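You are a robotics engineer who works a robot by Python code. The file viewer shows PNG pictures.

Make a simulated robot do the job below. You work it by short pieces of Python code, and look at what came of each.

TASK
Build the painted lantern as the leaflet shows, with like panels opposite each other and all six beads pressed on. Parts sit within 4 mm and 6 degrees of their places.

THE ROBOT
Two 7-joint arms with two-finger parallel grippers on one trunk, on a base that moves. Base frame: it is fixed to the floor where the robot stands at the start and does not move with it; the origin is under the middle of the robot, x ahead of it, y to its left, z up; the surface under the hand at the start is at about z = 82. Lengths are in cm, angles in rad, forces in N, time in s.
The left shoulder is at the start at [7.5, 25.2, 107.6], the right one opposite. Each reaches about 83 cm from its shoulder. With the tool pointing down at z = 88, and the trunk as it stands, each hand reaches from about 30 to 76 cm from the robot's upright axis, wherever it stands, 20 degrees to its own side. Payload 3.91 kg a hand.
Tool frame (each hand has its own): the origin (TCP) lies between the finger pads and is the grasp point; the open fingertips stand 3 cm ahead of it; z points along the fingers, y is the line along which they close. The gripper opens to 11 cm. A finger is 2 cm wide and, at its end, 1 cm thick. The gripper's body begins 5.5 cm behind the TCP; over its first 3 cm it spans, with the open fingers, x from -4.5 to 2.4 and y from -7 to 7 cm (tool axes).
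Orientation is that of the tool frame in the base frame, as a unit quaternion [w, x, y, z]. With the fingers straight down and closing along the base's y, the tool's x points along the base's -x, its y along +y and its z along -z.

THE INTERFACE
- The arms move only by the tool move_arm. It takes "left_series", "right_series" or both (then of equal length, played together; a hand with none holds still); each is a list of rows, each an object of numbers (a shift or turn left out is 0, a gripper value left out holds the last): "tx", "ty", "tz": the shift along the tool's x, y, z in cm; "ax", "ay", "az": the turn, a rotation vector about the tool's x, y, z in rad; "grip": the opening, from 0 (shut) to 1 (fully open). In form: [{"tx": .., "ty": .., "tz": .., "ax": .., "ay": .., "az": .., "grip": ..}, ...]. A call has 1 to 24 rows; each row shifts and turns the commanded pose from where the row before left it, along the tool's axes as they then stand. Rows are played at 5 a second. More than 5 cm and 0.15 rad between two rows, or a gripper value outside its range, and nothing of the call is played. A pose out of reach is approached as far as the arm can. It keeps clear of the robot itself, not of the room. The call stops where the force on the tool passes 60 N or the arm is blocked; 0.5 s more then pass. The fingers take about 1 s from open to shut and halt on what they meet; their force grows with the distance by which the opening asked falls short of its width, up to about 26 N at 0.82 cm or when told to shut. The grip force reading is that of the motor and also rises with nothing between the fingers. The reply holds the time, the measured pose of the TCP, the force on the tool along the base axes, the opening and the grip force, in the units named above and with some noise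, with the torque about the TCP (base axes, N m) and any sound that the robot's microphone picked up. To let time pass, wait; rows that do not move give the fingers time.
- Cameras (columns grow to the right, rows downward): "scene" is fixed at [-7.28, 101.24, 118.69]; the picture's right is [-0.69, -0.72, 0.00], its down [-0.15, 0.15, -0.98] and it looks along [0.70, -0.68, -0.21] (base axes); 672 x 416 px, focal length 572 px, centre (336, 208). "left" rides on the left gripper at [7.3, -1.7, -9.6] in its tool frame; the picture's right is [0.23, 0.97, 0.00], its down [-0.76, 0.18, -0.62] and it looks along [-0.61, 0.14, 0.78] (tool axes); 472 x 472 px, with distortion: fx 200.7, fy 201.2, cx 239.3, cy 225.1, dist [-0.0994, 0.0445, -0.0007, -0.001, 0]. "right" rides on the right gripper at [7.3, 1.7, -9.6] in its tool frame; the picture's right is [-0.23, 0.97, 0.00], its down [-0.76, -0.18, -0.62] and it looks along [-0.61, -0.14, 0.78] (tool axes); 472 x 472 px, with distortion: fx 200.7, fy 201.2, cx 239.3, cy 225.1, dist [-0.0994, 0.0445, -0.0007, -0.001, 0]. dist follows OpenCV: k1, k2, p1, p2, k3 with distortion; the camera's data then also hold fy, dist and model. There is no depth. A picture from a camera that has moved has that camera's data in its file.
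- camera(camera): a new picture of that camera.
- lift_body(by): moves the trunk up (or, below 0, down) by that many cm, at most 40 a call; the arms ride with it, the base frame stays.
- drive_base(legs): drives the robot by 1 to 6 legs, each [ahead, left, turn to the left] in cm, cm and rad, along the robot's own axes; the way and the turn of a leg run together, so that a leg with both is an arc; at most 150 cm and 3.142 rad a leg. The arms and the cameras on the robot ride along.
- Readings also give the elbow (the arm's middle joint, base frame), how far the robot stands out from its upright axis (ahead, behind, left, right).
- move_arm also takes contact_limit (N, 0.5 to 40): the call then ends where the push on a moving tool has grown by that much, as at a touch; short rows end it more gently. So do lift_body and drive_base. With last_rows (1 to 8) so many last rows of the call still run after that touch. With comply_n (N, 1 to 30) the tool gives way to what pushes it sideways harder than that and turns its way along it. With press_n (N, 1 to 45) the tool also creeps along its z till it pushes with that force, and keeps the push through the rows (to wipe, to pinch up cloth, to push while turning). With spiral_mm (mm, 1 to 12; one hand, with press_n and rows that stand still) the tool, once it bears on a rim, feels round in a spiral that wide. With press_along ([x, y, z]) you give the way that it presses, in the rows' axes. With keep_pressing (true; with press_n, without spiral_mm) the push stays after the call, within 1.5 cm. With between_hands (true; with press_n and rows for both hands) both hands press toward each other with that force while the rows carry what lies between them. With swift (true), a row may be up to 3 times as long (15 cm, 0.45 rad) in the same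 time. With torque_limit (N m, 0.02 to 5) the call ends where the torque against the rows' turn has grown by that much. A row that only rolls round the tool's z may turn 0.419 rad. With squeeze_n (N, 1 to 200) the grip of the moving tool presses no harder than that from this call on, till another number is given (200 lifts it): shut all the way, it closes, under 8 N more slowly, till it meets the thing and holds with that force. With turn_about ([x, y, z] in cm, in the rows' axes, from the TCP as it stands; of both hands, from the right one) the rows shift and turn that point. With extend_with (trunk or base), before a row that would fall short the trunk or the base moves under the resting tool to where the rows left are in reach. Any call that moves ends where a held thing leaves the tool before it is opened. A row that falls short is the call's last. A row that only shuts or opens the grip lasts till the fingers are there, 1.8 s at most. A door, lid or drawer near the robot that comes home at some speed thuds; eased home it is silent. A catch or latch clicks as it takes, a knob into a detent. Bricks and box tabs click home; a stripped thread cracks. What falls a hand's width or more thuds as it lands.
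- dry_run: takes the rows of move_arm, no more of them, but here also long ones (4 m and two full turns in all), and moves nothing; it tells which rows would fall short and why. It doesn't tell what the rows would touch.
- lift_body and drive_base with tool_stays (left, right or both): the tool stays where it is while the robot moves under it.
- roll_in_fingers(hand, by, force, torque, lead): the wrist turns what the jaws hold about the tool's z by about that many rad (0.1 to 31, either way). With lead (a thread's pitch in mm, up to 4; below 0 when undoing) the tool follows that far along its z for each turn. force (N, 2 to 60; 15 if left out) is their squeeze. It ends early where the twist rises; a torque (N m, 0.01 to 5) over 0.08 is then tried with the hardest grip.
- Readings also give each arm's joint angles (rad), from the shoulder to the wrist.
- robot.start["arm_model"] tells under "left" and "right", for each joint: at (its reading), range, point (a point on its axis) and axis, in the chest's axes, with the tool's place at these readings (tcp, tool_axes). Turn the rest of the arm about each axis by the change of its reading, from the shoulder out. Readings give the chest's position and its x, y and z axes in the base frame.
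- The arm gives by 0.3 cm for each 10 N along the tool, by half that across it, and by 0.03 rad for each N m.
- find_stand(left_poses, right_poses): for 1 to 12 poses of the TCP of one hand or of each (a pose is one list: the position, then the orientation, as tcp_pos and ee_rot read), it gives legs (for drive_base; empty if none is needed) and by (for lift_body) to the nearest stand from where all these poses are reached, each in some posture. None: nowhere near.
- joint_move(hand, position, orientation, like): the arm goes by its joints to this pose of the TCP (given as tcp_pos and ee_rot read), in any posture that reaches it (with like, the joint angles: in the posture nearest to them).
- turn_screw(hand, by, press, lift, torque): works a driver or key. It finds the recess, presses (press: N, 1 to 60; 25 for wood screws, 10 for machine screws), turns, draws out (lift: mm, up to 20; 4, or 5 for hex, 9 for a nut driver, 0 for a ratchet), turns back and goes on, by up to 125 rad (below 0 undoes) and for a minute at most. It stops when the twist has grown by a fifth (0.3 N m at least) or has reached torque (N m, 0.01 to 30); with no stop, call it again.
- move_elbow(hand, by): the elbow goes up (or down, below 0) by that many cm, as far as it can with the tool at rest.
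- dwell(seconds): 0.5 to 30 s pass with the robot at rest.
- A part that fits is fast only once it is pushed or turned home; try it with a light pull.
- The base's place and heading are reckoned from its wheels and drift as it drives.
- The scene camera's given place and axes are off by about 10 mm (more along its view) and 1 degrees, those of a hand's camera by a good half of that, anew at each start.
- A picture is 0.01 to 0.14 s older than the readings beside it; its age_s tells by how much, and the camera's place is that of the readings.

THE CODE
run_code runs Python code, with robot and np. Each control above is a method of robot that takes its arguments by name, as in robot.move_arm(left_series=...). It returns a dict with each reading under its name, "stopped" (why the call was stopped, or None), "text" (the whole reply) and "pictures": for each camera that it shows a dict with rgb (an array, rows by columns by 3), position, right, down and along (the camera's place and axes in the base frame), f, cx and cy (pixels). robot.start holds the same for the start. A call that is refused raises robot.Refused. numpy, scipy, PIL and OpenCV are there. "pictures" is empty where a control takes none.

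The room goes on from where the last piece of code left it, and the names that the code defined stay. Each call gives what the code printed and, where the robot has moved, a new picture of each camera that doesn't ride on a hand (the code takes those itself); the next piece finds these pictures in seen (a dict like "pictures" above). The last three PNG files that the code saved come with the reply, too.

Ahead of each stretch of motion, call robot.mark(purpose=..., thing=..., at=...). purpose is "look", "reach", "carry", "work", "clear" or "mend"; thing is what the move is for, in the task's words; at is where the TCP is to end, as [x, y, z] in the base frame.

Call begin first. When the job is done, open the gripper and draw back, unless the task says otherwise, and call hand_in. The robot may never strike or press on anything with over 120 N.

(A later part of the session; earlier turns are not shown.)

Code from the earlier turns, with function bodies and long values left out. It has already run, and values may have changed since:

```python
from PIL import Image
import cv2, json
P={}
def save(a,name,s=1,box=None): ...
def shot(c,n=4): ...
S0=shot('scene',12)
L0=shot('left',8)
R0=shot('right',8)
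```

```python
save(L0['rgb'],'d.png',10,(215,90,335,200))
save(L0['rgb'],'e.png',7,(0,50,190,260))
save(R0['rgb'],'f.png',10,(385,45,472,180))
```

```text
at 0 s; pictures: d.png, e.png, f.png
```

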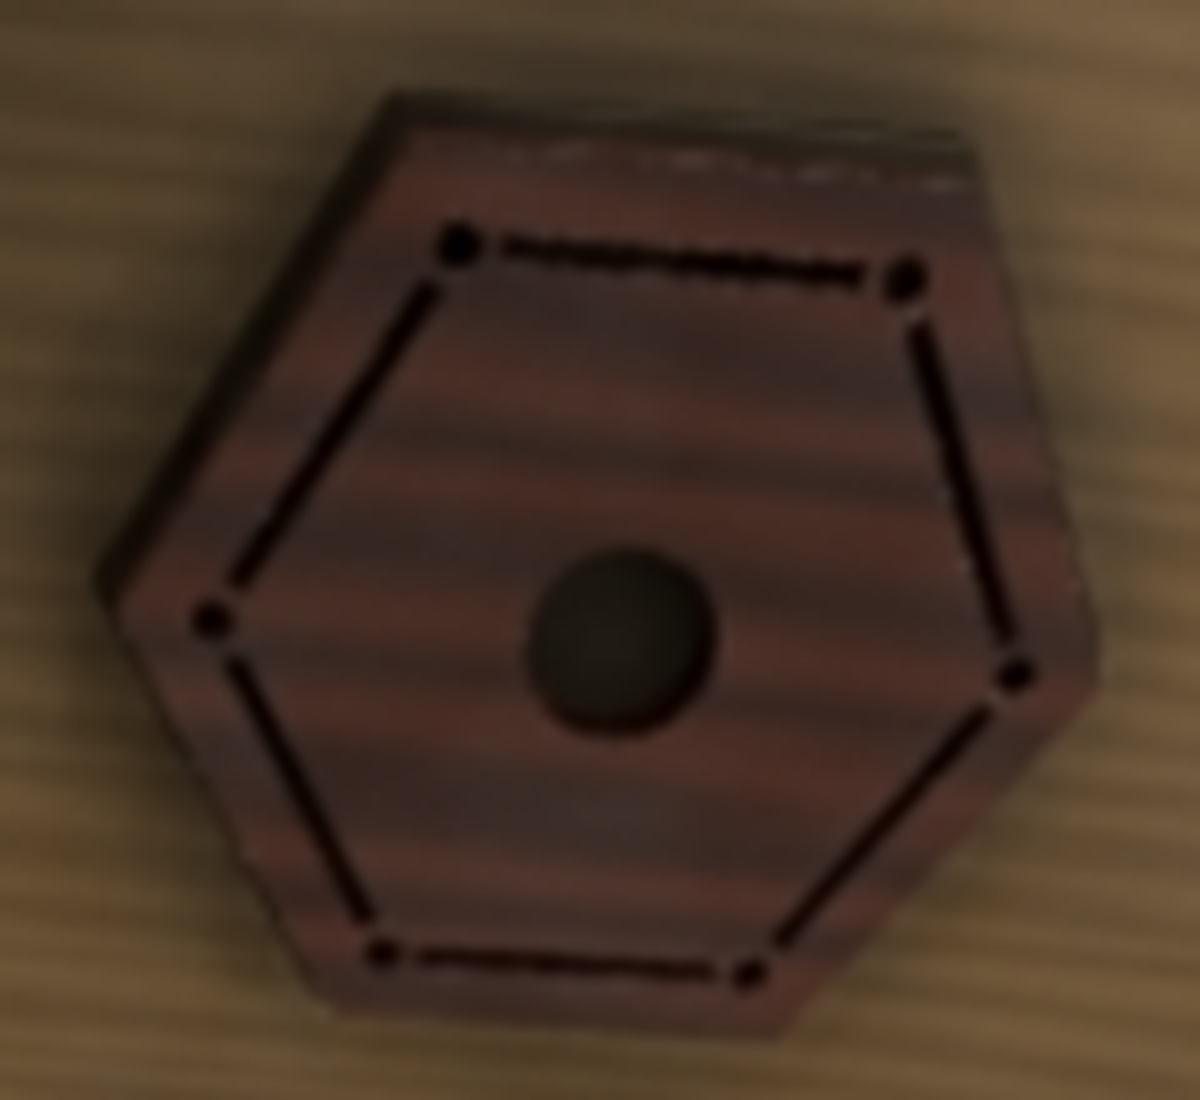

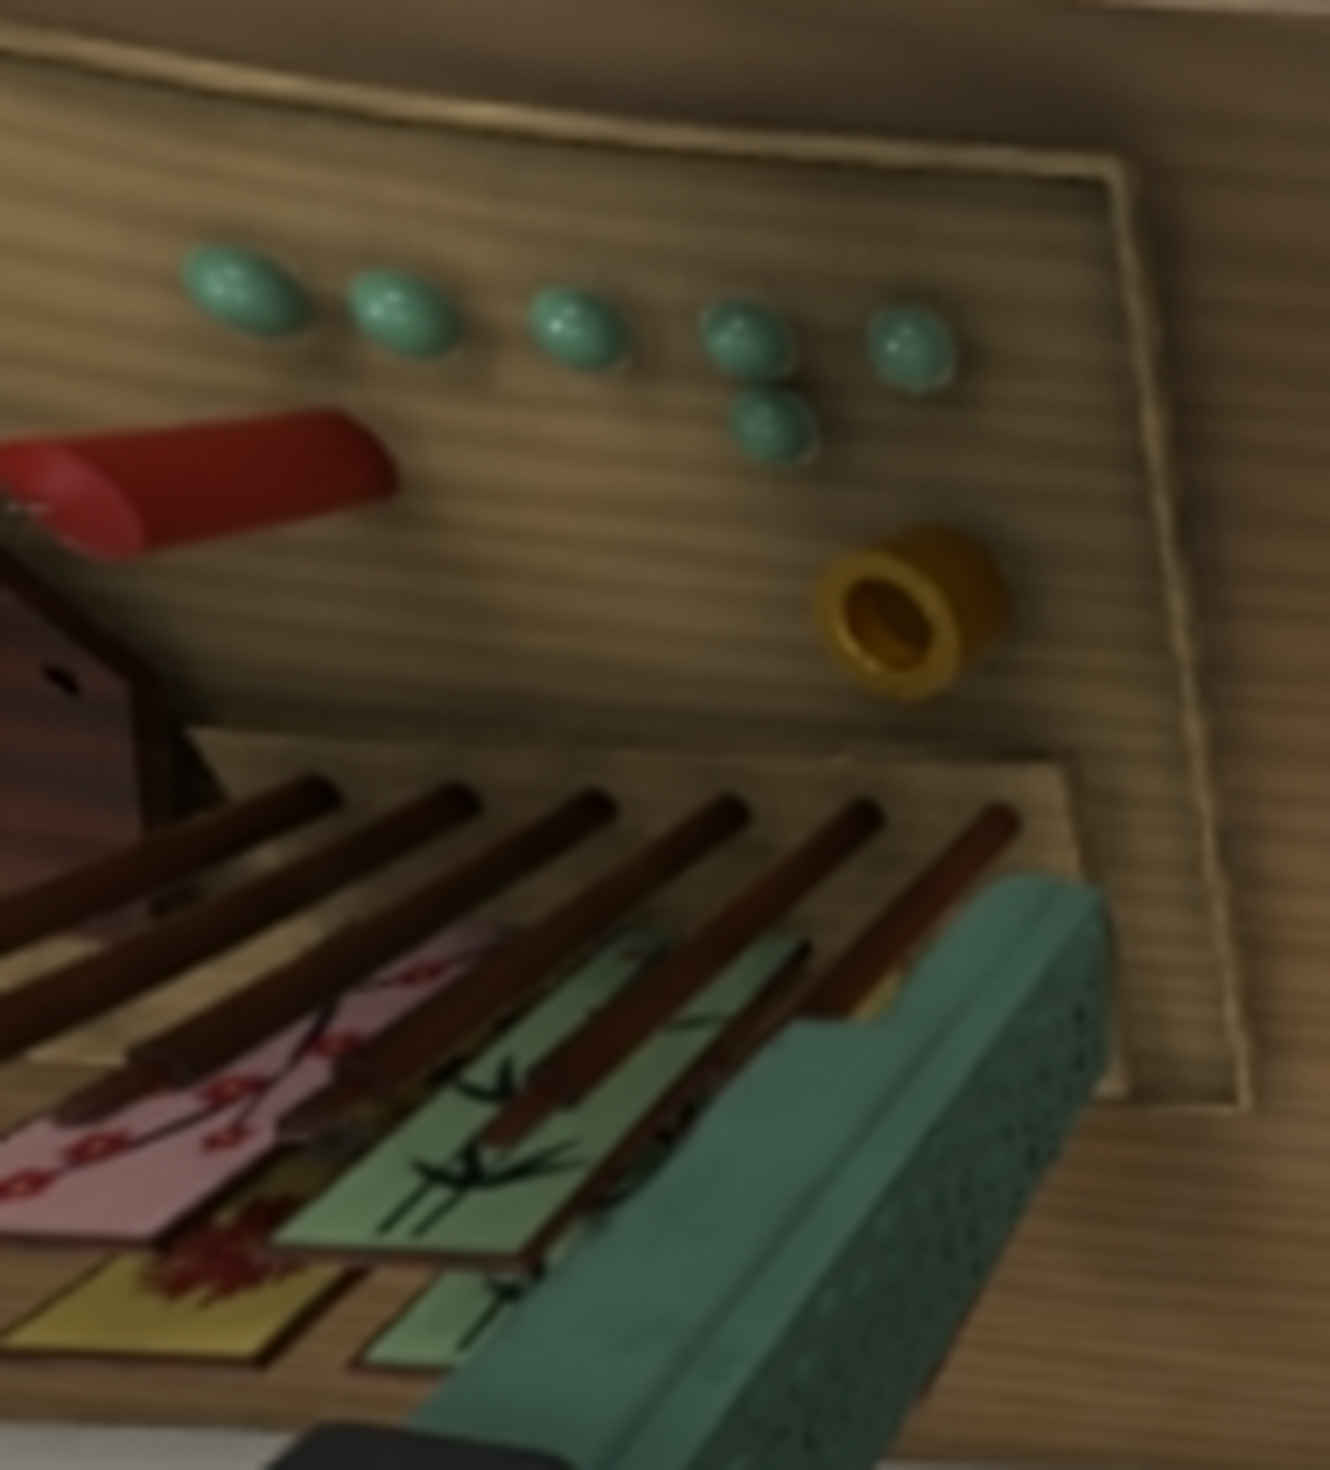

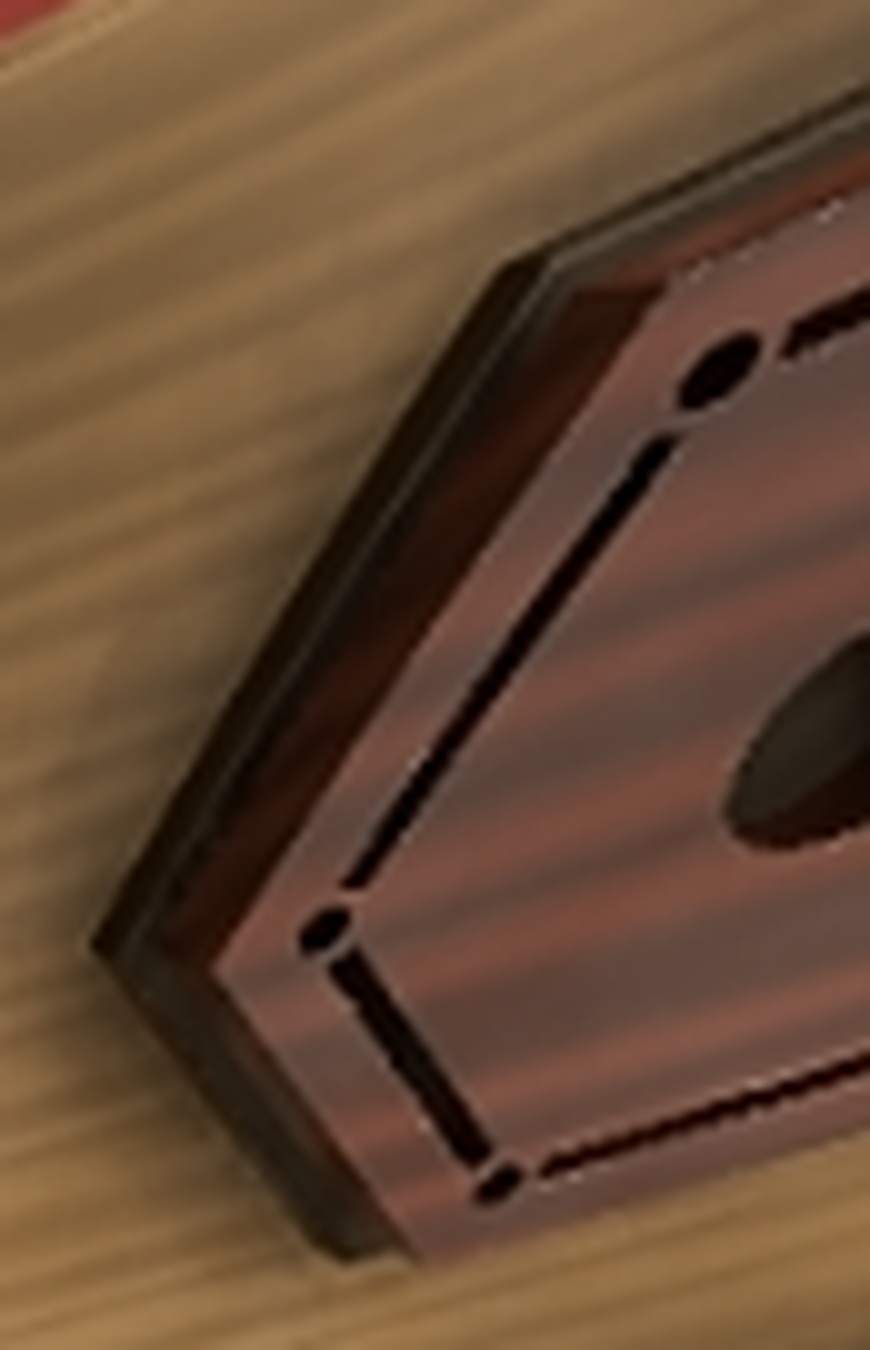

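```python
from scipy.spatial.transform import Rotation as Rot
from scipy.optimize import least_squares
np.set_printoptions(precision=3,suppress=True,linewidth=160)
def camR(c):
    M=np.array([c['right'],c['down'],c['along']]).T
    u,s,vt=np.linalg.svd(M); return u@vt
def K(c): return np.array([[c['f'],0,c['cx']],[0,c.get('fy',c['f']),c['cy']],[0,0,1.]])
def dist(c): return np.array(c.get('dist',np.zeros(5)),float)
def projc(c,Xc):
    x=Xc[...,0]/Xc[...,2]; y=Xc[...,1]/Xc[...,2]
    k1,k2,p1,p2,k3=dist(c); r2=x*x+y*y; g=1+k1*r2+k2*r2*r2+k3*r2**3
    xd=x*g+2*p1*x*y+p2*(r2+2*x*x); yd=y*g+p1*(r2+2*y*y)+2*p2*x*y
    return np.stack([c['f']*xd+c['cx'],c.get('fy',c['f'])*yd+c['cy']],-1)
def proj(c,X):
    return projc(c,(np.asarray(X,float)-c['position'])@camR(c))
def rayc(c,uv):
    p=cv2.undistortPointsIter(np.array([[uv]],float),K(c),dist(c),None,None,(3,100,1e-10))[0,0]
    d=np.array([p[0],p[1],1]); return d/np.linalg.norm(d)
def ray(c,uv): return camR(c)@rayc(c,uv)
def onz(c,uv,z):
    d=ray(c,uv); return c['position']+d*(z-c['position'][2])/d[2]
def tri(obs):
    A=np.zeros((3,3));b=np.zeros(3)
    for c,uv in obs:
        d=ray(c,uv); M=np.eye(3)-np.outer(d,d); A+=M; b+=M@c['position']
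    X=np.linalg.solve(A,b)
    return X,[np.round(proj(c,X)-uv,1) for c,uv in obs]
def px(X,Y,s,box): return np.array([box[0]+(X)/s-.5,box[1]+(Y)/s-.5])
sa=lambda X,Y:px(X,Y,7,(355,140)); sb=lambda X,Y:px(X,Y,9,(290,260)); rc=lambda X,Y:px(X,Y,6,(105,90))
ld=lambda X,Y:px(X,Y,10,(215,90)); le=lambda X,Y:px(X,Y,7,(0,50)); rf=lambda X,Y:px(X,Y,10,(385,45))
F0={
'hA':[(L0,ld(459,245)),(R0,rf(719,371)),(S0,sb(1152,294))], # near, right(-y)
'hB':[(L0,ld(904,279)),(S0,sb(914,440))], # near, left
'hC':[(L0,ld(1014,675)),(S0,sb(417,419))],
'hD':[(L0,ld(749,974)),(S0,sb(222,257))],
'hE':[(L0,ld(383,953)),(R0,rf(497,1184)),(S0,sb(489,135))],
'hF':[(L0,ld(212,620)),(R0,rf(325,930)),(S0,sb(917,151))],
'hO':[(L0,ld(622,643)),(S0,sb(684,277))],
'b1':[(L0,le(911,348)),(R0,rc(1209,265)),(S0,sa(891,873))],
'b2':[(L0,le(747,340)),(R0,rc(1083,314)),(S0,sa(950,836))],
'b3':[(L0,le(578,329)),(R0,rc(959,364)),(S0,sa(1003,801))],
'b4':[(L0,le(404,313)),(R0,rc(840,409)),(S0,sa(1055,767))],
'b5':[(L0,le(246,291)),(R0,rc(745,446)),(S0,sa(1100,741))],
'b6':[(L0,le(773,426)),(R0,rc(1097,372)),(S0,sa(879,822))],
'holdertop':[(L0,le(888,623)),(R0,rc(1241,481)),(S0,sa(695,724))],
'candletop':[(L0,le(50,508)),(R0,rc(772,637)),(S0,sa(1005,490))],
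'tray1':[(L0,le(1120,165)),(R0,rc(1375,53)),(S0,sa(955,968))],
'tray2':[(R0,rc(55,636)),(S0,sa(1478,583))],
'tray3':[(L0,le(1246,1103)),(S0,sa(50,782))],
'rack1':[(L0,le(1062,765)),(S0,sa(498,795))],
'rack2':[(L0,le(186,730)),(R0,rc(682,765)),(S0,sa(855,610))],
'p2top':[(L0,le(485,1145)),(R0,rc(1328,972)),(S0,sa(567,147))],
'p3top':[(L0,le(278,1133)),(S0,sa(630,133))],
'p4top':[(L0,le(55,1118)),(S0,sa(690,118))],
'rh1':[(R0,rc(436,659)),(S0,sa(1165,603))],
'rh2':[(R0,rc(618,764)),(L0,le(61,680)),(S0,sa(915,592))],
'rh4':[(R0,rc(459,961)),(S0,sa(857,505))],
}
for k,o in F0.items(): print(k,*tri(o))
```

```text
hA [45.916 30.02  85.273] [array([0., 2.]), array([3.6, 4. ]), array([6.5, 4. ])]
hB [44.619 38.678 85.734] [array([0.9, 3.9]), array([4.6, 1.5])]
hC [51.134 44.123 85.68 ] [array([0.8, 2.8]), array([3.6, 1.9])]
hD [59.266 41.243 85.63 ] [array([0.9, 2.7]), array([3.3, 2.1])]
hE [60.59  32.613 85.167] [array([0.4, 1. ]), array([2.7, 3.4]), array([4.7, 4.4])]
hF [53.998 27.107 85.212] [array([0.5, 1.6]), array([2.7, 3.8]), array([5.9, 4.1])]
hO [52.636 35.77  85.664] [array([1. , 3.3]), array([4. , 1.8])]
b1 [49.002  5.339 84.007] [array([1. , 2.4]), array([2.8, 4.1]), array([6.8, 2.5])]
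b2 [49.723  1.024 84.049] [array([1.4, 2.4]), array([2.7, 4.2]), array([6.7, 2.2])]
b3 [50.502 -3.343 84.059] [array([1.9, 2.7]), array([2.8, 4.1]), array([6.9, 1.9])]
b4 [51.189 -7.648 84.112] [array([2.3, 2.7]), array([3.1, 4.3]), array([7. , 1.8])]
b5 [ 51.7   -11.24   84.171] [array([2.8, 2.8]), array([3. , 4.2]), array([6.9, 1.6])]
b6 [51.826  1.339 83.997] [array([1.3, 2.5]), array([2.8, 4. ]), array([6.8, 2.5])]
holdertop [55.622  5.412 86.851] [array([1.3, 2.3]), array([2.7, 4.2]), array([6.6, 3.2])]
candletop [ 55.51  -11.094  91.536] [array([3.9, 2.3]), array([3., 5.]), array([6.5, 2. ])]
tray1 [43.744 10.76  83.825] [array([0.2, 2.8]), array([3.3, 4.1]), array([7. , 2.6])]
tray2 [ 52.692 -39.917  84.458] [array([5. , 4.2]), array([6.1, 0.6])]
tray3 [72.358 15.726 83.93 ] [array([1.3, 3. ]), array([3.6, 1.8])]
rack1 [59.934  9.799 85.157] [array([2. , 3.7]), array([4.1, 1. ])]
rack2 [ 64.478 -17.443  84.803] [array([2.8, 1.8]), array([2.5, 4.1]), array([6.3, 2.4])]
p2top [ 62.936   3.074 102.78 ] [array([4.2, 1.8]), array([1.9, 5.3]), array([5.1, 3. ])]
p3top [ 63.94  -1.22 103.18] [array([4.6, 5.1]), array([4.2, 0.9])]
p4top [ 64.484  -5.329 103.3  ] [array([6.6, 5.5]), array([4.5, 0.7])]
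rh1 [ 57.166 -25.084  85.139] [array([3.9, 4.7]), array([5.8, 2. ])]
rh2 [ 63.546 -19.847  85.191] [array([2.8, 4.1]), array([2.9, 2.2]), array([6.6, 2.4])]
rh4 [ 73.672 -31.562  84.68 ] [array([2.8, 4.1]), array([4.7, 2.9])]
at 0 s; pictures: none, as the robot has not moved
```

```python
R_DOWN=np.diag([-1.,1,-1])
def Rpsi(deg): return Rot.from_euler('z',deg,degrees=True).as_matrix()@R_DOWN
def q2R(q): return Rot.from_quat([q[1],q[2],q[3],q[0]]).as_matrix()
def R2q(R):
    q=Rot.from_matrix(R).as_quat(); return [float(q[3]),float(q[0]),float(q[1]),float(q[2])]
def pose(p,psi): return [float(v) for v in p]+R2q(Rpsi(psi))
for n,uv in dict(pinkB_l=sa(182,219),pinkB_r=sa(296,198),yelF_l=sa(307,234),yelF_r=sa(416,211),yelB_l=sa(463,157),yelB_r=sa(558,135)).items():
    print(n,onz(S0,uv+np.array([6.5,2.5]),100.3))
print(onz(S0,sa(194,728)+[6.5,2.5],85),onz(S0,sa(313,752)+[6.5,2.5],85),onz(S0,sa(476,768)+[6.5,2.5],85),onz(S0,sa(774,622)+[6.5,2.5],85))
poses=[pose([49,5.3,86.5],10),pose([51.7,-11.2,86.5],10),pose([66,-14,104],10),pose([75,-10.5,121],100),pose([75,-10.5,100],100),
pose([59.3,41.2,100],10),pose([55,42.7,122],160),pose([45,34.5,122],100),pose([60.5,-22.5,87],-40),pose([48,41.4,122],40),pose([52.6,35.7,88],10),pose([60,37,122],100)]
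print(robot.find_stand(left_poses=poses))
print(robot.find_stand(right_poses=poses))
low=[p[:2]+[min(p[2],108)]+p[3:] for p in poses]
print(robot.find_stand(left_poses=low))
```

```text
pinkB_l [ 72.534   8.964 100.3  ]
pinkB_r [ 72.95    2.991 100.3  ]
yelF_l [ 67.962   8.54  100.3  ]
yelF_r [ 68.577   2.478 100.3  ]
yelB_l [ 75.17   -8.617 100.3  ]
yelB_r [ 76.37  -15.725 100.3  ]
[70.015 10.866 85.   ] [65.804 10.29  85.   ] [61.37   8.135 85.   ] [ 64.961 -13.227  85.   ]
{'stopped': None, 'text': 'legs: [[15.0, -15.0, 0.0], [0.0, 0.0, -0.262]]\nby: 10.0', 'legs': [[15.0, -15.0, 0.0], [0.0, 0.0, -0.262]], 'by': 10.0, 'pictures': {}}
{'stopped': None, 'text': 'legs: [[15.0, 30.0, 0.0], [0.0, 0.0, 0.262]]\nby: 10.0', 'legs': [[15.0, 30.0, 0.0], [0.0, 0.0, 0.262]], 'by': 10.0, 'pictures': {}}
{'stopped': None, 'text': 'legs: [[15.0, -15.0, 0.0], [0.0, 0.0, -0.262]]\nby: 10.0', 'legs': [[15.0, -15.0, 0.0], [0.0, 0.0, -0.262]], 'by': 10.0, 'pictures': {}}
at 0 s; pictures: scene
```

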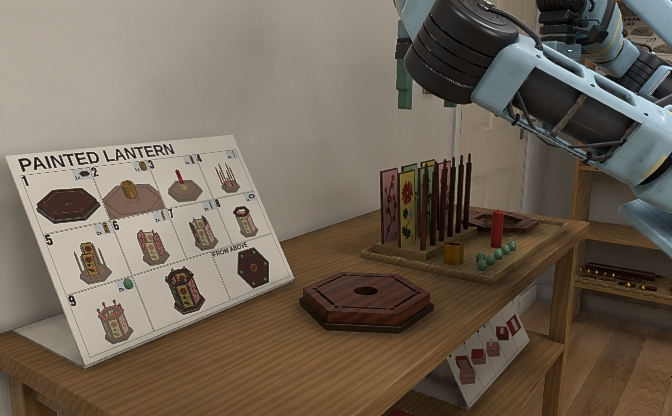

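```python
save(R0['rgb'],'a.png',3,(0,0,472,200))
print(onz(R0,(210,5),0))
for uv in [(77,200),(200,122),(300,84)]: print('edge',onz(R0,uv,82))
for uv in [(120,46),(240,56),(400,68)]: print('edgeL',onz(L0,uv,82))
AM=robot.start['arm_model']
def fk(q,side='left'):
    m=AM[side]; R=np.eye(3); t=np.zeros(3); pts=[]
    for i in range(7):
        p=np.array(m['point'][i]); a=np.array(m['axis'][i]); a=a/np.linalg.norm(a)
        pts.append(R@p+t)
        Ri=Rot.from_rotvec(a*(q[i]-m['at'][i])).as_matrix()
        t=R@(p-Ri@p)+t; R=R@Ri
    return R@np.array(m['tcp'])+t, R@np.array(m['tool_axes']).T, np.array(pts)
def ik(p,Rt,cp,cR,q0,side='left'):
    m=AM[side]; lo,hi=np.array(m['range']).T
    def f(q):
        x,R,_=fk(q,side)
        return np.r_[(cp+cR@x-p),30*Rot.from_matrix((cR@R).T@Rt).as_rotvec(),0.03*(q-q0)]
    s=least_squares(f,np.clip(q0,lo+1e-3,hi-1e-3),bounds=(lo,hi))
    return s.x,np.linalg.norm(s.fun[:6])
cp=np.array(robot.start['chest position']); cR=np.array(robot.start['chest axes']).T
x,R,pts=fk(AM['left']['at']); print(cp+cR@x,cR@R,cp+pts@cR.T)
q=np.array(AM['left']['at']);q[3]=0.035
for a in [0.035,0.2,0.4,0.6,0.8,1.0]:
    q[3]=a; pts=fk(q)[2]; print(a,np.linalg.norm(pts[5]-pts[1]))
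print(robot.dry_run(left_series=[dict(tx=-8.3,ty=-21,tz=30)])['text'])
print(robot.dry_run(left_series=[dict(tx=-18.6,ty=-40,tz=14)])['text'])
print(robot.dry_run(left_series=[dict(tx=-8,ty=16,tz=-5,az=-2.8)])['text'])
```

```text
[  9.978 -12.729   0.   ]
edge [ 51.099 -53.08   82.   ]
edge [ 41.667 -15.246  82.   ]
edge [39.63   4.671 82.   ]
edgeL [41.184  3.537 82.   ]
edgeL [37.779 24.142 82.   ]
edgeL [32.66  53.104 82.   ]
[ 47.383  26.27  117.483] [[-1.  0. -0.]
 [ 0.  1.  0.]
 [-0.  0. -1.]] [[  7.538  18.16  107.649]
 [  7.538  25.16  107.649]
 [ 13.428  32.17  111.623]
 [ 28.841  46.39  122.207]
 [ 35.995  41.36  127.601]
 [ 47.374  26.27  136.486]
 [ 47.383  26.27  130.987]]
0.035 64.08487013935353
0.2 64.27005571963048
0.4 63.9094273088657
0.6 62.91127280705693
0.8 61.285615884579755
1.0 59.04878898275499
every row is in reach
left hand would fall short: row 1 (row 1: the arm would meet the robot's body; short by 13.0 cm and 0.0 rad; no clear posture reaches the last pose from here; it does with the base 14.1 cm ahead and -14.1 to the left; with extend_with the robot looks for a place from which the rows are in reach)
every row is in reach
at 0 s; pictures: scene, a.png
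```

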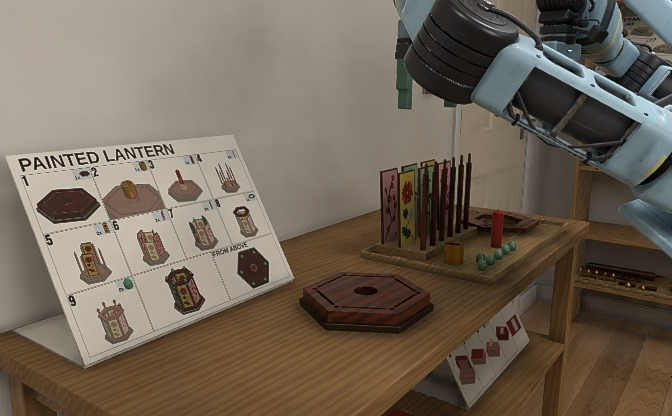

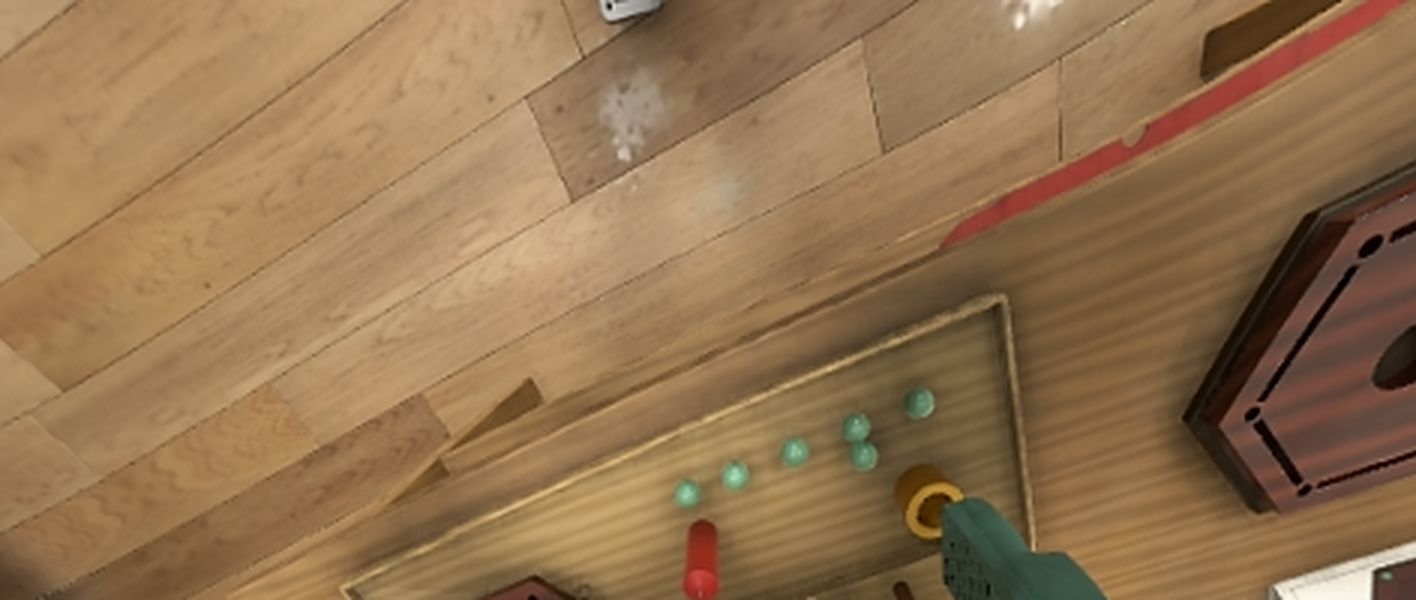

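```python
robot.mark(purpose="reach",thing="candle holder",at=[55.6,5.4,88])
r=robot.lift_body(by=14,tool_stays='left')
print(r['text'])
last=r
```

```text
t: 2.8
left_tcp_pos: [47.22, 26.28, 117.33]
left_ee_rot: [0.0, 0.0, 1.0, -0.001]
left_wrist_force: [0.1, -0.9, -0.5]
left_ft_torque: [0.02, 0.03, -0.01]
left_gripper_width: 11.0
left_grip_force: 0.1
left_joint angles: [2.265, 0.834, -1.742, 1.719, -1.267, 1.677, -2.265]
left_elbow: [25.63, 47.94, 132.59]
right_tcp_pos: [42.58, -7.27, 129.7]
right_ee_rot: [0.0, 0.001, 1.0, 0.001]
right_wrist_force: [0.5, -0.3, -0.2]
right_ft_torque: [0.02, 0.06, 0.0]
right_gripper_width: 11.01
right_grip_force: 0.1
right_joint angles: [2.189, 0.33, -1.243, 1.525, -1.227, 2.004, -1.813]
right_elbow: [33.19, -33.34, 134.61]
trunk travel left (down, up): [-48.0, 3.4]
robot x, y, heading: [0.14, 0.46, -0.003]
stands out: [52.5, 28.0, 55.1, 40.7]
chest position: [1.24, -0.01, 123.06]
chest axes: [[0.9645, 0.0, -0.2642], [0.0, 1.0, 0.0], [0.2642, 0.0, 0.9645]]
at 3 s; pictures: scene
```

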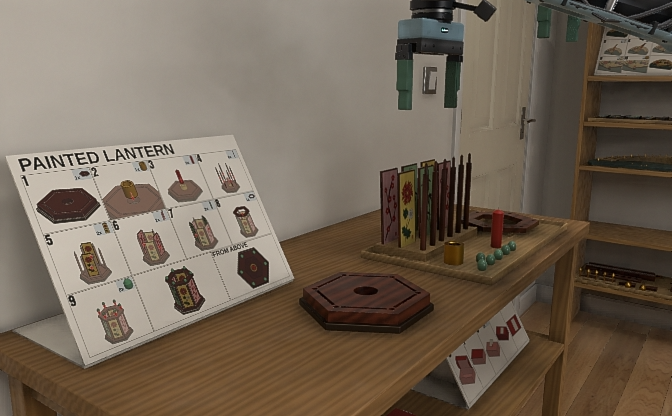

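```python
S1=shot('scene',10); L1=shot('left',8); R1=shot('right',8)
save(S1['rgb'],'a.png',8,(380,0,510,125))
save(R1['rgb'],'b.png',5,(130,50,450,280))
cp=np.array(last['chest position']); cR=np.array(last['chest axes']).T
T=[([49,5.3,86.5],10),([51.7,-11.2,86.5],10),([66,-14,104],10),([75.5,-11,121],100),([75.5,-11,100],100),
([59.3,41.2,100],10),([55,42.7,122],160),([45,34.5,122],100),([60.5,-22.5,87],-20),([48,41.4,122],40),([52.6,35.7,88],10),([60,37,122],100)]
lo,hi=np.array(AM['left']['range']).T
for st in [(15,-15,-15),(15,-20,-15),(14,-17,-20),(15,-22,-10)]:
    Rz=Rot.from_euler('z',st[2],degrees=True).as_matrix(); c2=Rz@cp+[st[0],st[1],0]; R2=Rz@cR
    print(st)
    for p,psi in T:
        q,e=ik(np.array(p),Rpsi(psi),c2,R2,np.array([1.5,0.5,-1.2,1.4,-1.2,1.3,-1.7+np.radians(psi)]))
        pts=c2+fk(q)[2]@R2.T
        print('  ',p,psi,q.round(2),round(e,2),'ext',round(np.linalg.norm(pts[5]-pts[1])),'elb',pts[3].round())
print(robot.find_stand(left_poses=poses)['text'])
```

```text
(15, -15, -15)
   [49, 5.3, 86.5] 10 [ 1.2   1.21 -1.53  2.36 -2.14  1.35 -1.49] 0.0 ext 30 elb [ 44.  35. 114.]
   [51.7, -11.2, 86.5] 10 [ 1.38  0.66 -1.62  2.08 -2.05  1.47 -1.25] 0.0 ext 38 elb [ 54.  19. 110.]
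   [66, -14, 104] 10 [ 1.77  0.56 -1.47  1.68 -1.62  1.65 -1.59] 0.0 ext 47 elb [ 57.  16. 121.]
   [75.5, -11, 121] 100 [ 2.07  0.44 -1.41  1.13 -1.49  1.89 -0.41] 0.0 ext 57 elb [ 57.  12. 130.]
   [75.5, -11, 100] 100 [ 1.74  0.52 -1.52  1.3  -1.65  1.55 -0.35] 0.0 ext 55 elb [ 57.  14. 120.]
   [59.3, 41.2, 100] 10 [ 1.41  1.81 -1.35  1.65 -1.49  1.36 -2.86] 0.0 ext 48 elb [ 29.  42. 125.]
   [55, 42.7, 122] 160 [ 1.42  1.86 -0.73  1.58 -1.44  2.01 -0.29] 0.0 ext 49 elb [ 27.  41. 128.]
   [45, 34.5, 122] 100 [ 1.67  2.11 -0.86  2.07 -1.2   2.01 -1.06] 0.0 ext 38 elb [ 18.  41. 127.]
   [60.5, -22.5, 87] -20 [ 1.53  0.31 -1.66  1.54 -1.86  1.39 -1.96] 0.0 ext 50 elb [ 56.   7. 112.]
   [48, 41.4, 122] 40 [ 1.61  2.05 -0.89  1.81 -1.34  2.01 -2.34] 0.0 ext 44 elb [ 20.  41. 127.]
   [52.6, 35.7, 88] 10 [ 1.2   1.83 -1.59  1.91 -1.64  0.92 -2.61] 0.0 ext 42 elb [ 29.  42. 126.]
   [60, 37, 122] 100 [ 1.    1.73 -0.3   1.59 -1.43  2.01 -1.16] 0.0 ext 49 elb [ 32.  41. 128.]
(15, -20, -15)
   [49, 5.3, 86.5] 10 [ 1.17  1.38 -1.53  2.37 -2.12  1.25 -1.62] 0.0 ext 30 elb [ 40.  33. 117.]
   [51.7, -11.2, 86.5] 10 [ 1.34  0.82 -1.59  2.17 -2.07  1.46 -1.32] 0.0 ext 35 elb [ 51.  19. 110.]
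   [66, -14, 104] 10 [ 1.74  0.7  -1.43  1.78 -1.63  1.66 -1.63] 0.0 ext 45 elb [ 56.  15. 120.]
   [75.5, -11, 121] 100 [ 2.05  0.57 -1.38  1.23 -1.5   1.92 -0.44] 0.0 ext 56 elb [ 56.  11. 129.]
   [75.5, -11, 100] 100 [ 1.72  0.65 -1.49  1.39 -1.66  1.56 -0.4 ] 0.0 ext 53 elb [ 56.  13. 120.]
   [59.3, 41.2, 100] 10 [ 1.85  1.79 -1.69  1.49 -1.57  1.47 -3.  ] 0.3 ext 51 elb [ 29.  37. 122.]
   [55, 42.7, 122] 160 [ 1.37  1.85 -0.69  1.39 -1.52  2.01 -0.47] 0.0 ext 53 elb [ 28.  36. 128.]
   [45, 34.5, 122] 100 [ 1.66  2.14 -0.9   1.93 -1.28  2.01 -1.24] 0.0 ext 41 elb [ 17.  36. 127.]
   [60.5, -22.5, 87] -20 [ 1.51  0.46 -1.64  1.68 -1.89  1.4  -1.97] 0.0 ext 47 elb [ 56.   7. 112.]
   [48, 41.4, 122] 40 [ 1.59  2.05 -0.9   1.63 -1.42  2.01 -2.52] 0.0 ext 48 elb [ 21.  36. 128.]
   [52.6, 35.7, 88] 10 [ 1.23  1.84 -1.63  1.76 -1.52  0.91 -2.81] 0.0 ext 45 elb [ 28.  37. 126.]
   [60, 37, 122] 100 [ 1.01  1.74 -0.33  1.44 -1.5   2.01 -1.34] 0.0 ext 52 elb [ 32.  36. 128.]
(14, -17, -20)
   [49, 5.3, 86.5] 10 [ 1.15  1.39 -1.53  2.4  -2.15  1.25 -1.51] 0.0 ext 29 elb [ 43.  33. 117.]
   [51.7, -11.2, 86.5] 10 [ 1.33  0.82 -1.57  2.16 -2.07  1.46 -1.25] 0.0 ext 35 elb [ 54.  19. 110.]
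   [66, -14, 104] 10 [ 1.73  0.74 -1.42  1.78 -1.63  1.67 -1.58] 0.0 ext 45 elb [ 57.  16. 120.]
   [75.5, -11, 121] 100 [ 2.05  0.62 -1.37  1.25 -1.5   1.93 -0.38] 0.0 ext 55 elb [ 58.  12. 129.]
   [75.5, -11, 100] 100 [ 1.71  0.7  -1.48  1.41 -1.67  1.57 -0.34] 0.0 ext 53 elb [ 58.  14. 119.]
   [59.3, 41.2, 100] 10 [ 1.42  1.92 -1.43  1.59 -1.43  1.32 -2.96] 0.0 ext 49 elb [ 29.  39. 126.]
   [55, 42.7, 122] 160 [ 1.52  1.96 -0.85  1.51 -1.47  2.01 -0.39] 0.0 ext 51 elb [ 27.  39. 128.]
   [45, 34.5, 122] 100 [ 1.69  2.25 -0.92  2.01 -1.23  2.01 -1.18] 0.0 ext 39 elb [ 18.  38. 127.]
   [60.5, -22.5, 87] -20 [ 1.5   0.48 -1.62  1.66 -1.89  1.4  -1.93] 0.0 ext 48 elb [ 57.   8. 112.]
   [48, 41.4, 122] 40 [ 1.64  2.17 -0.94  1.73 -1.37  2.01 -2.45] 0.0 ext 46 elb [ 20.  38. 127.]
   [52.6, 35.7, 88] 10 [ 1.22  1.93 -1.69  1.85 -1.54  0.84 -2.72] 0.0 ext 43 elb [ 30.  38. 127.]
   [60, 37, 122] 100 [ 1.36  1.83 -0.67  1.54 -1.45  2.01 -1.26] 0.0 ext 50 elb [ 32.  38. 128.]
(15, -22, -10)
   [49, 5.3, 86.5] 10 [ 1.21  1.32 -1.52  2.3  -2.08  1.27 -1.73] 0.0 ext 32 elb [ 37.  32. 116.]
   [51.7, -11.2, 86.5] 10 [ 1.37  0.78 -1.61  2.13 -2.05  1.45 -1.4 ] 0.0 ext 36 elb [ 49.  19. 111.]
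   [66, -14, 104] 10 [ 1.76  0.63 -1.45  1.72 -1.62  1.65 -1.71] 0.0 ext 46 elb [ 54.  14. 121.]
   [75.5, -11, 121] 100 [ 2.06  0.47 -1.41  1.12 -1.5   1.9  -0.53] 0.0 ext 57 elb [ 54.   9. 130.]
   [75.5, -11, 100] 100 [ 1.74  0.55 -1.52  1.29 -1.65  1.55 -0.48] 0.0 ext 55 elb [ 54.  12. 120.]
   [59.3, 41.2, 100] 10 [ 1.81  1.65 -1.65  1.41 -1.57  1.46 -3.  ] 1.3 ext 53 elb [ 29.  35. 122.]
   [55, 42.7, 122] 160 [ 0.85  1.72 -0.17  1.27 -1.57  2.01 -0.53] 0.0 ext 55 elb [ 28.  35. 128.]
   [45, 34.5, 122] 100 [ 1.59  1.99 -0.85  1.85 -1.32  2.01 -1.28] 0.0 ext 43 elb [ 17.  35. 127.]
   [60.5, -22.5, 87] -20 [ 1.52  0.4  -1.65  1.63 -1.88  1.39 -2.04] 0.0 ext 48 elb [ 54.   7. 112.]
   [48, 41.4, 122] 40 [ 1.46  1.9  -0.78  1.54 -1.46  2.01 -2.56] 0.0 ext 50 elb [ 21.  35. 128.]
   [52.6, 35.7, 88] 10 [ 1.23  1.72 -1.54  1.66 -1.53  0.99 -2.86] 0.0 ext 48 elb [ 27.  35. 124.]
   [60, 37, 122] 100 [ 0.33  1.96 -0.    1.31 -1.21  1.72 -1.46] 0.0 ext 54 elb [ 30.  32. 135.]
legs: [[22.5, -7.5, 0.0], [0.0, 0.0, -0.262]]
by: 0.0
at 3 s; pictures: scene, a.png, b.png
```

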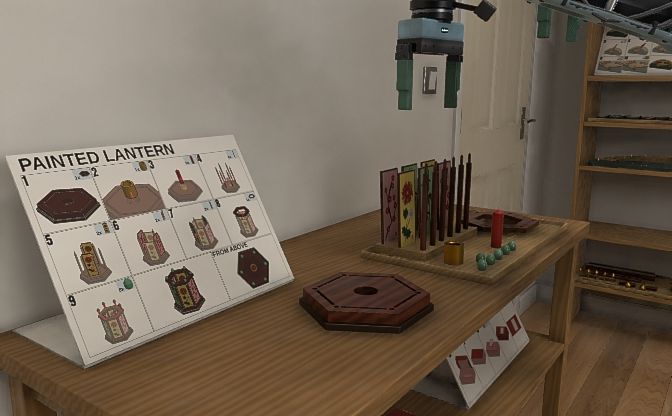

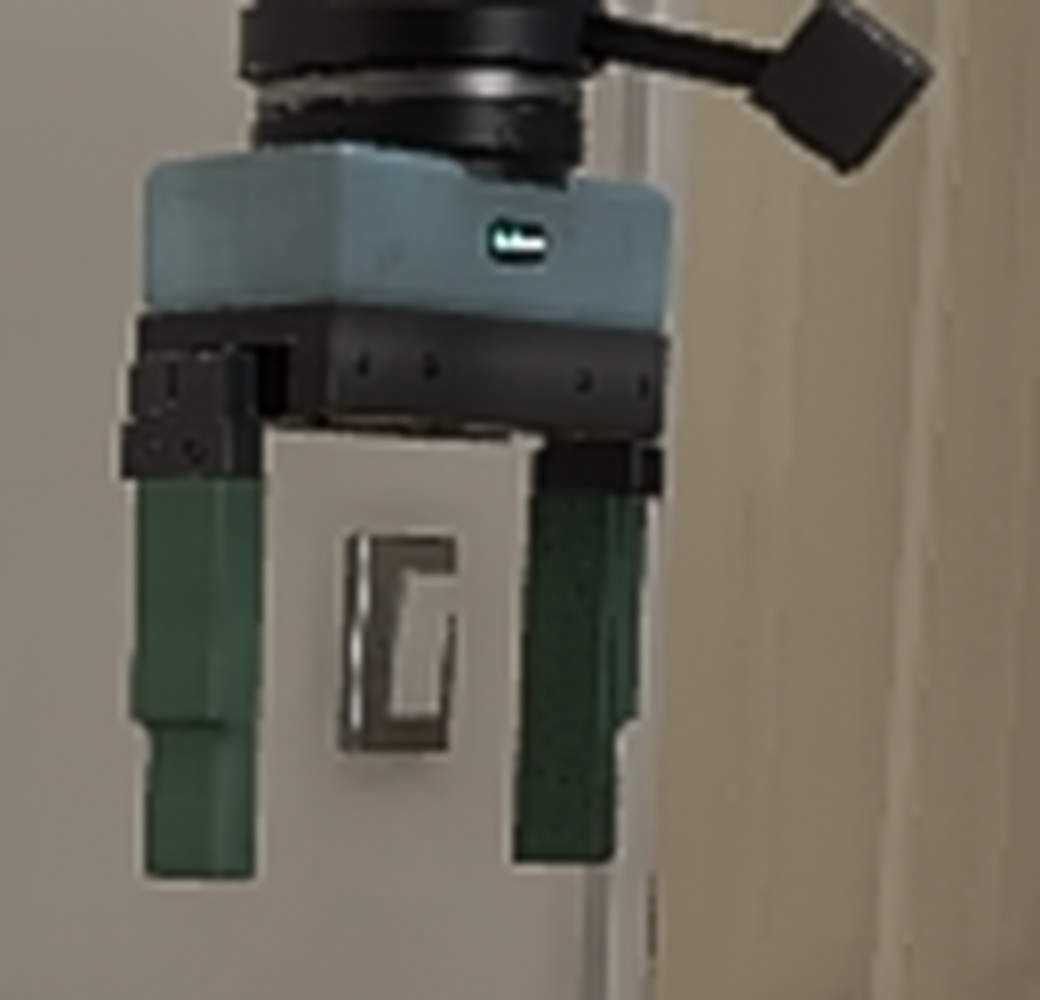

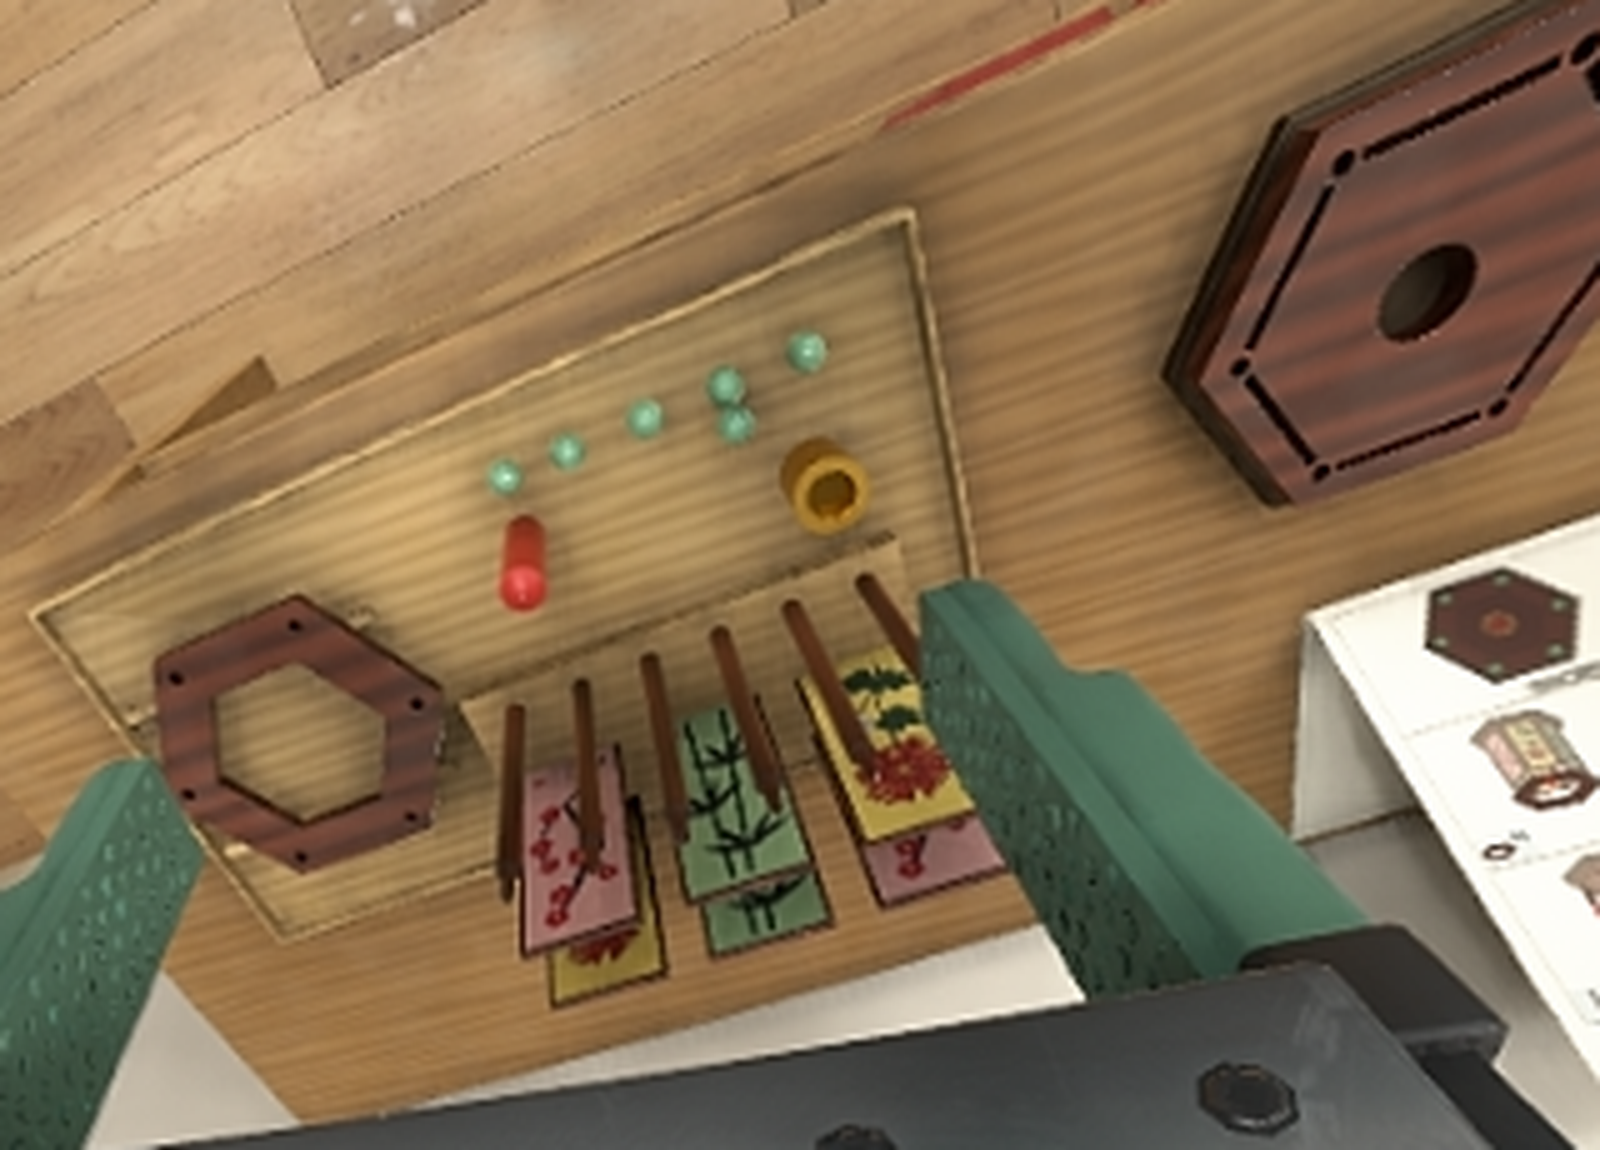

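```python
th=-0.262
V=np.array([[np.sin(th),-(1-np.cos(th))],[1-np.cos(th),np.sin(th)]])/th
al=np.linalg.solve(V,[15,-17.0]); print(al)
robot.mark(purpose="reach",thing="candle holder",at=[55.6,5.4,88])
r=robot.drive_base(legs=[[float(al[0]),float(al[1]),th]])
print(r['text']); last=r
S2=shot('scene',10); L2=shot('left',10); R2=shot('right',10)
save(L2['rgb'],'a.png',3,(0,0,472,300))
save(R2['rgb'],'b.png',3,(0,0,472,300))
```

```text
[ 17.141 -14.938]
t: 5.2
left_tcp_pos: [67.52, -3.73, 117.41]
left_ee_rot: [0.0, 0.129, 0.992, 0.0]
left_wrist_force: [-0.4, -0.3, -0.5]
left_ft_torque: [0.06, 0.03, -0.03]
left_gripper_width: 11.0
left_grip_force: 0.1
left_joint angles: [2.265, 0.834, -1.74, 1.719, -1.267, 1.677, -2.264]
left_elbow: [51.92, 22.74, 132.37]
right_tcp_pos: [54.44, -35.11, 129.53]
right_ee_rot: [0.002, 0.13, 0.992, 0.002]
right_wrist_force: [0.0, -0.2, 0.8]
right_ft_torque: [0.03, 0.01, 0.02]
right_gripper_width: 11.01
right_grip_force: 0.0
right_joint angles: [2.19, 0.33, -1.243, 1.522, -1.227, 2.005, -1.813]
right_elbow: [38.4, -57.76, 134.8]
trunk travel left (down, up): [-47.9, 3.5]
robot x, y, heading: [15.32, -17.08, -0.259]
stands out: [52.6, 28.0, 55.0, 40.7]
chest position: [16.15, -17.31, 123.08]
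chest axes: [[0.9323, -0.2463, -0.2649], [0.2555, 0.9668, 0.0005], [0.256, -0.0681, 0.9643]]
at 5 s; pictures: scene, a.png, b.png
```

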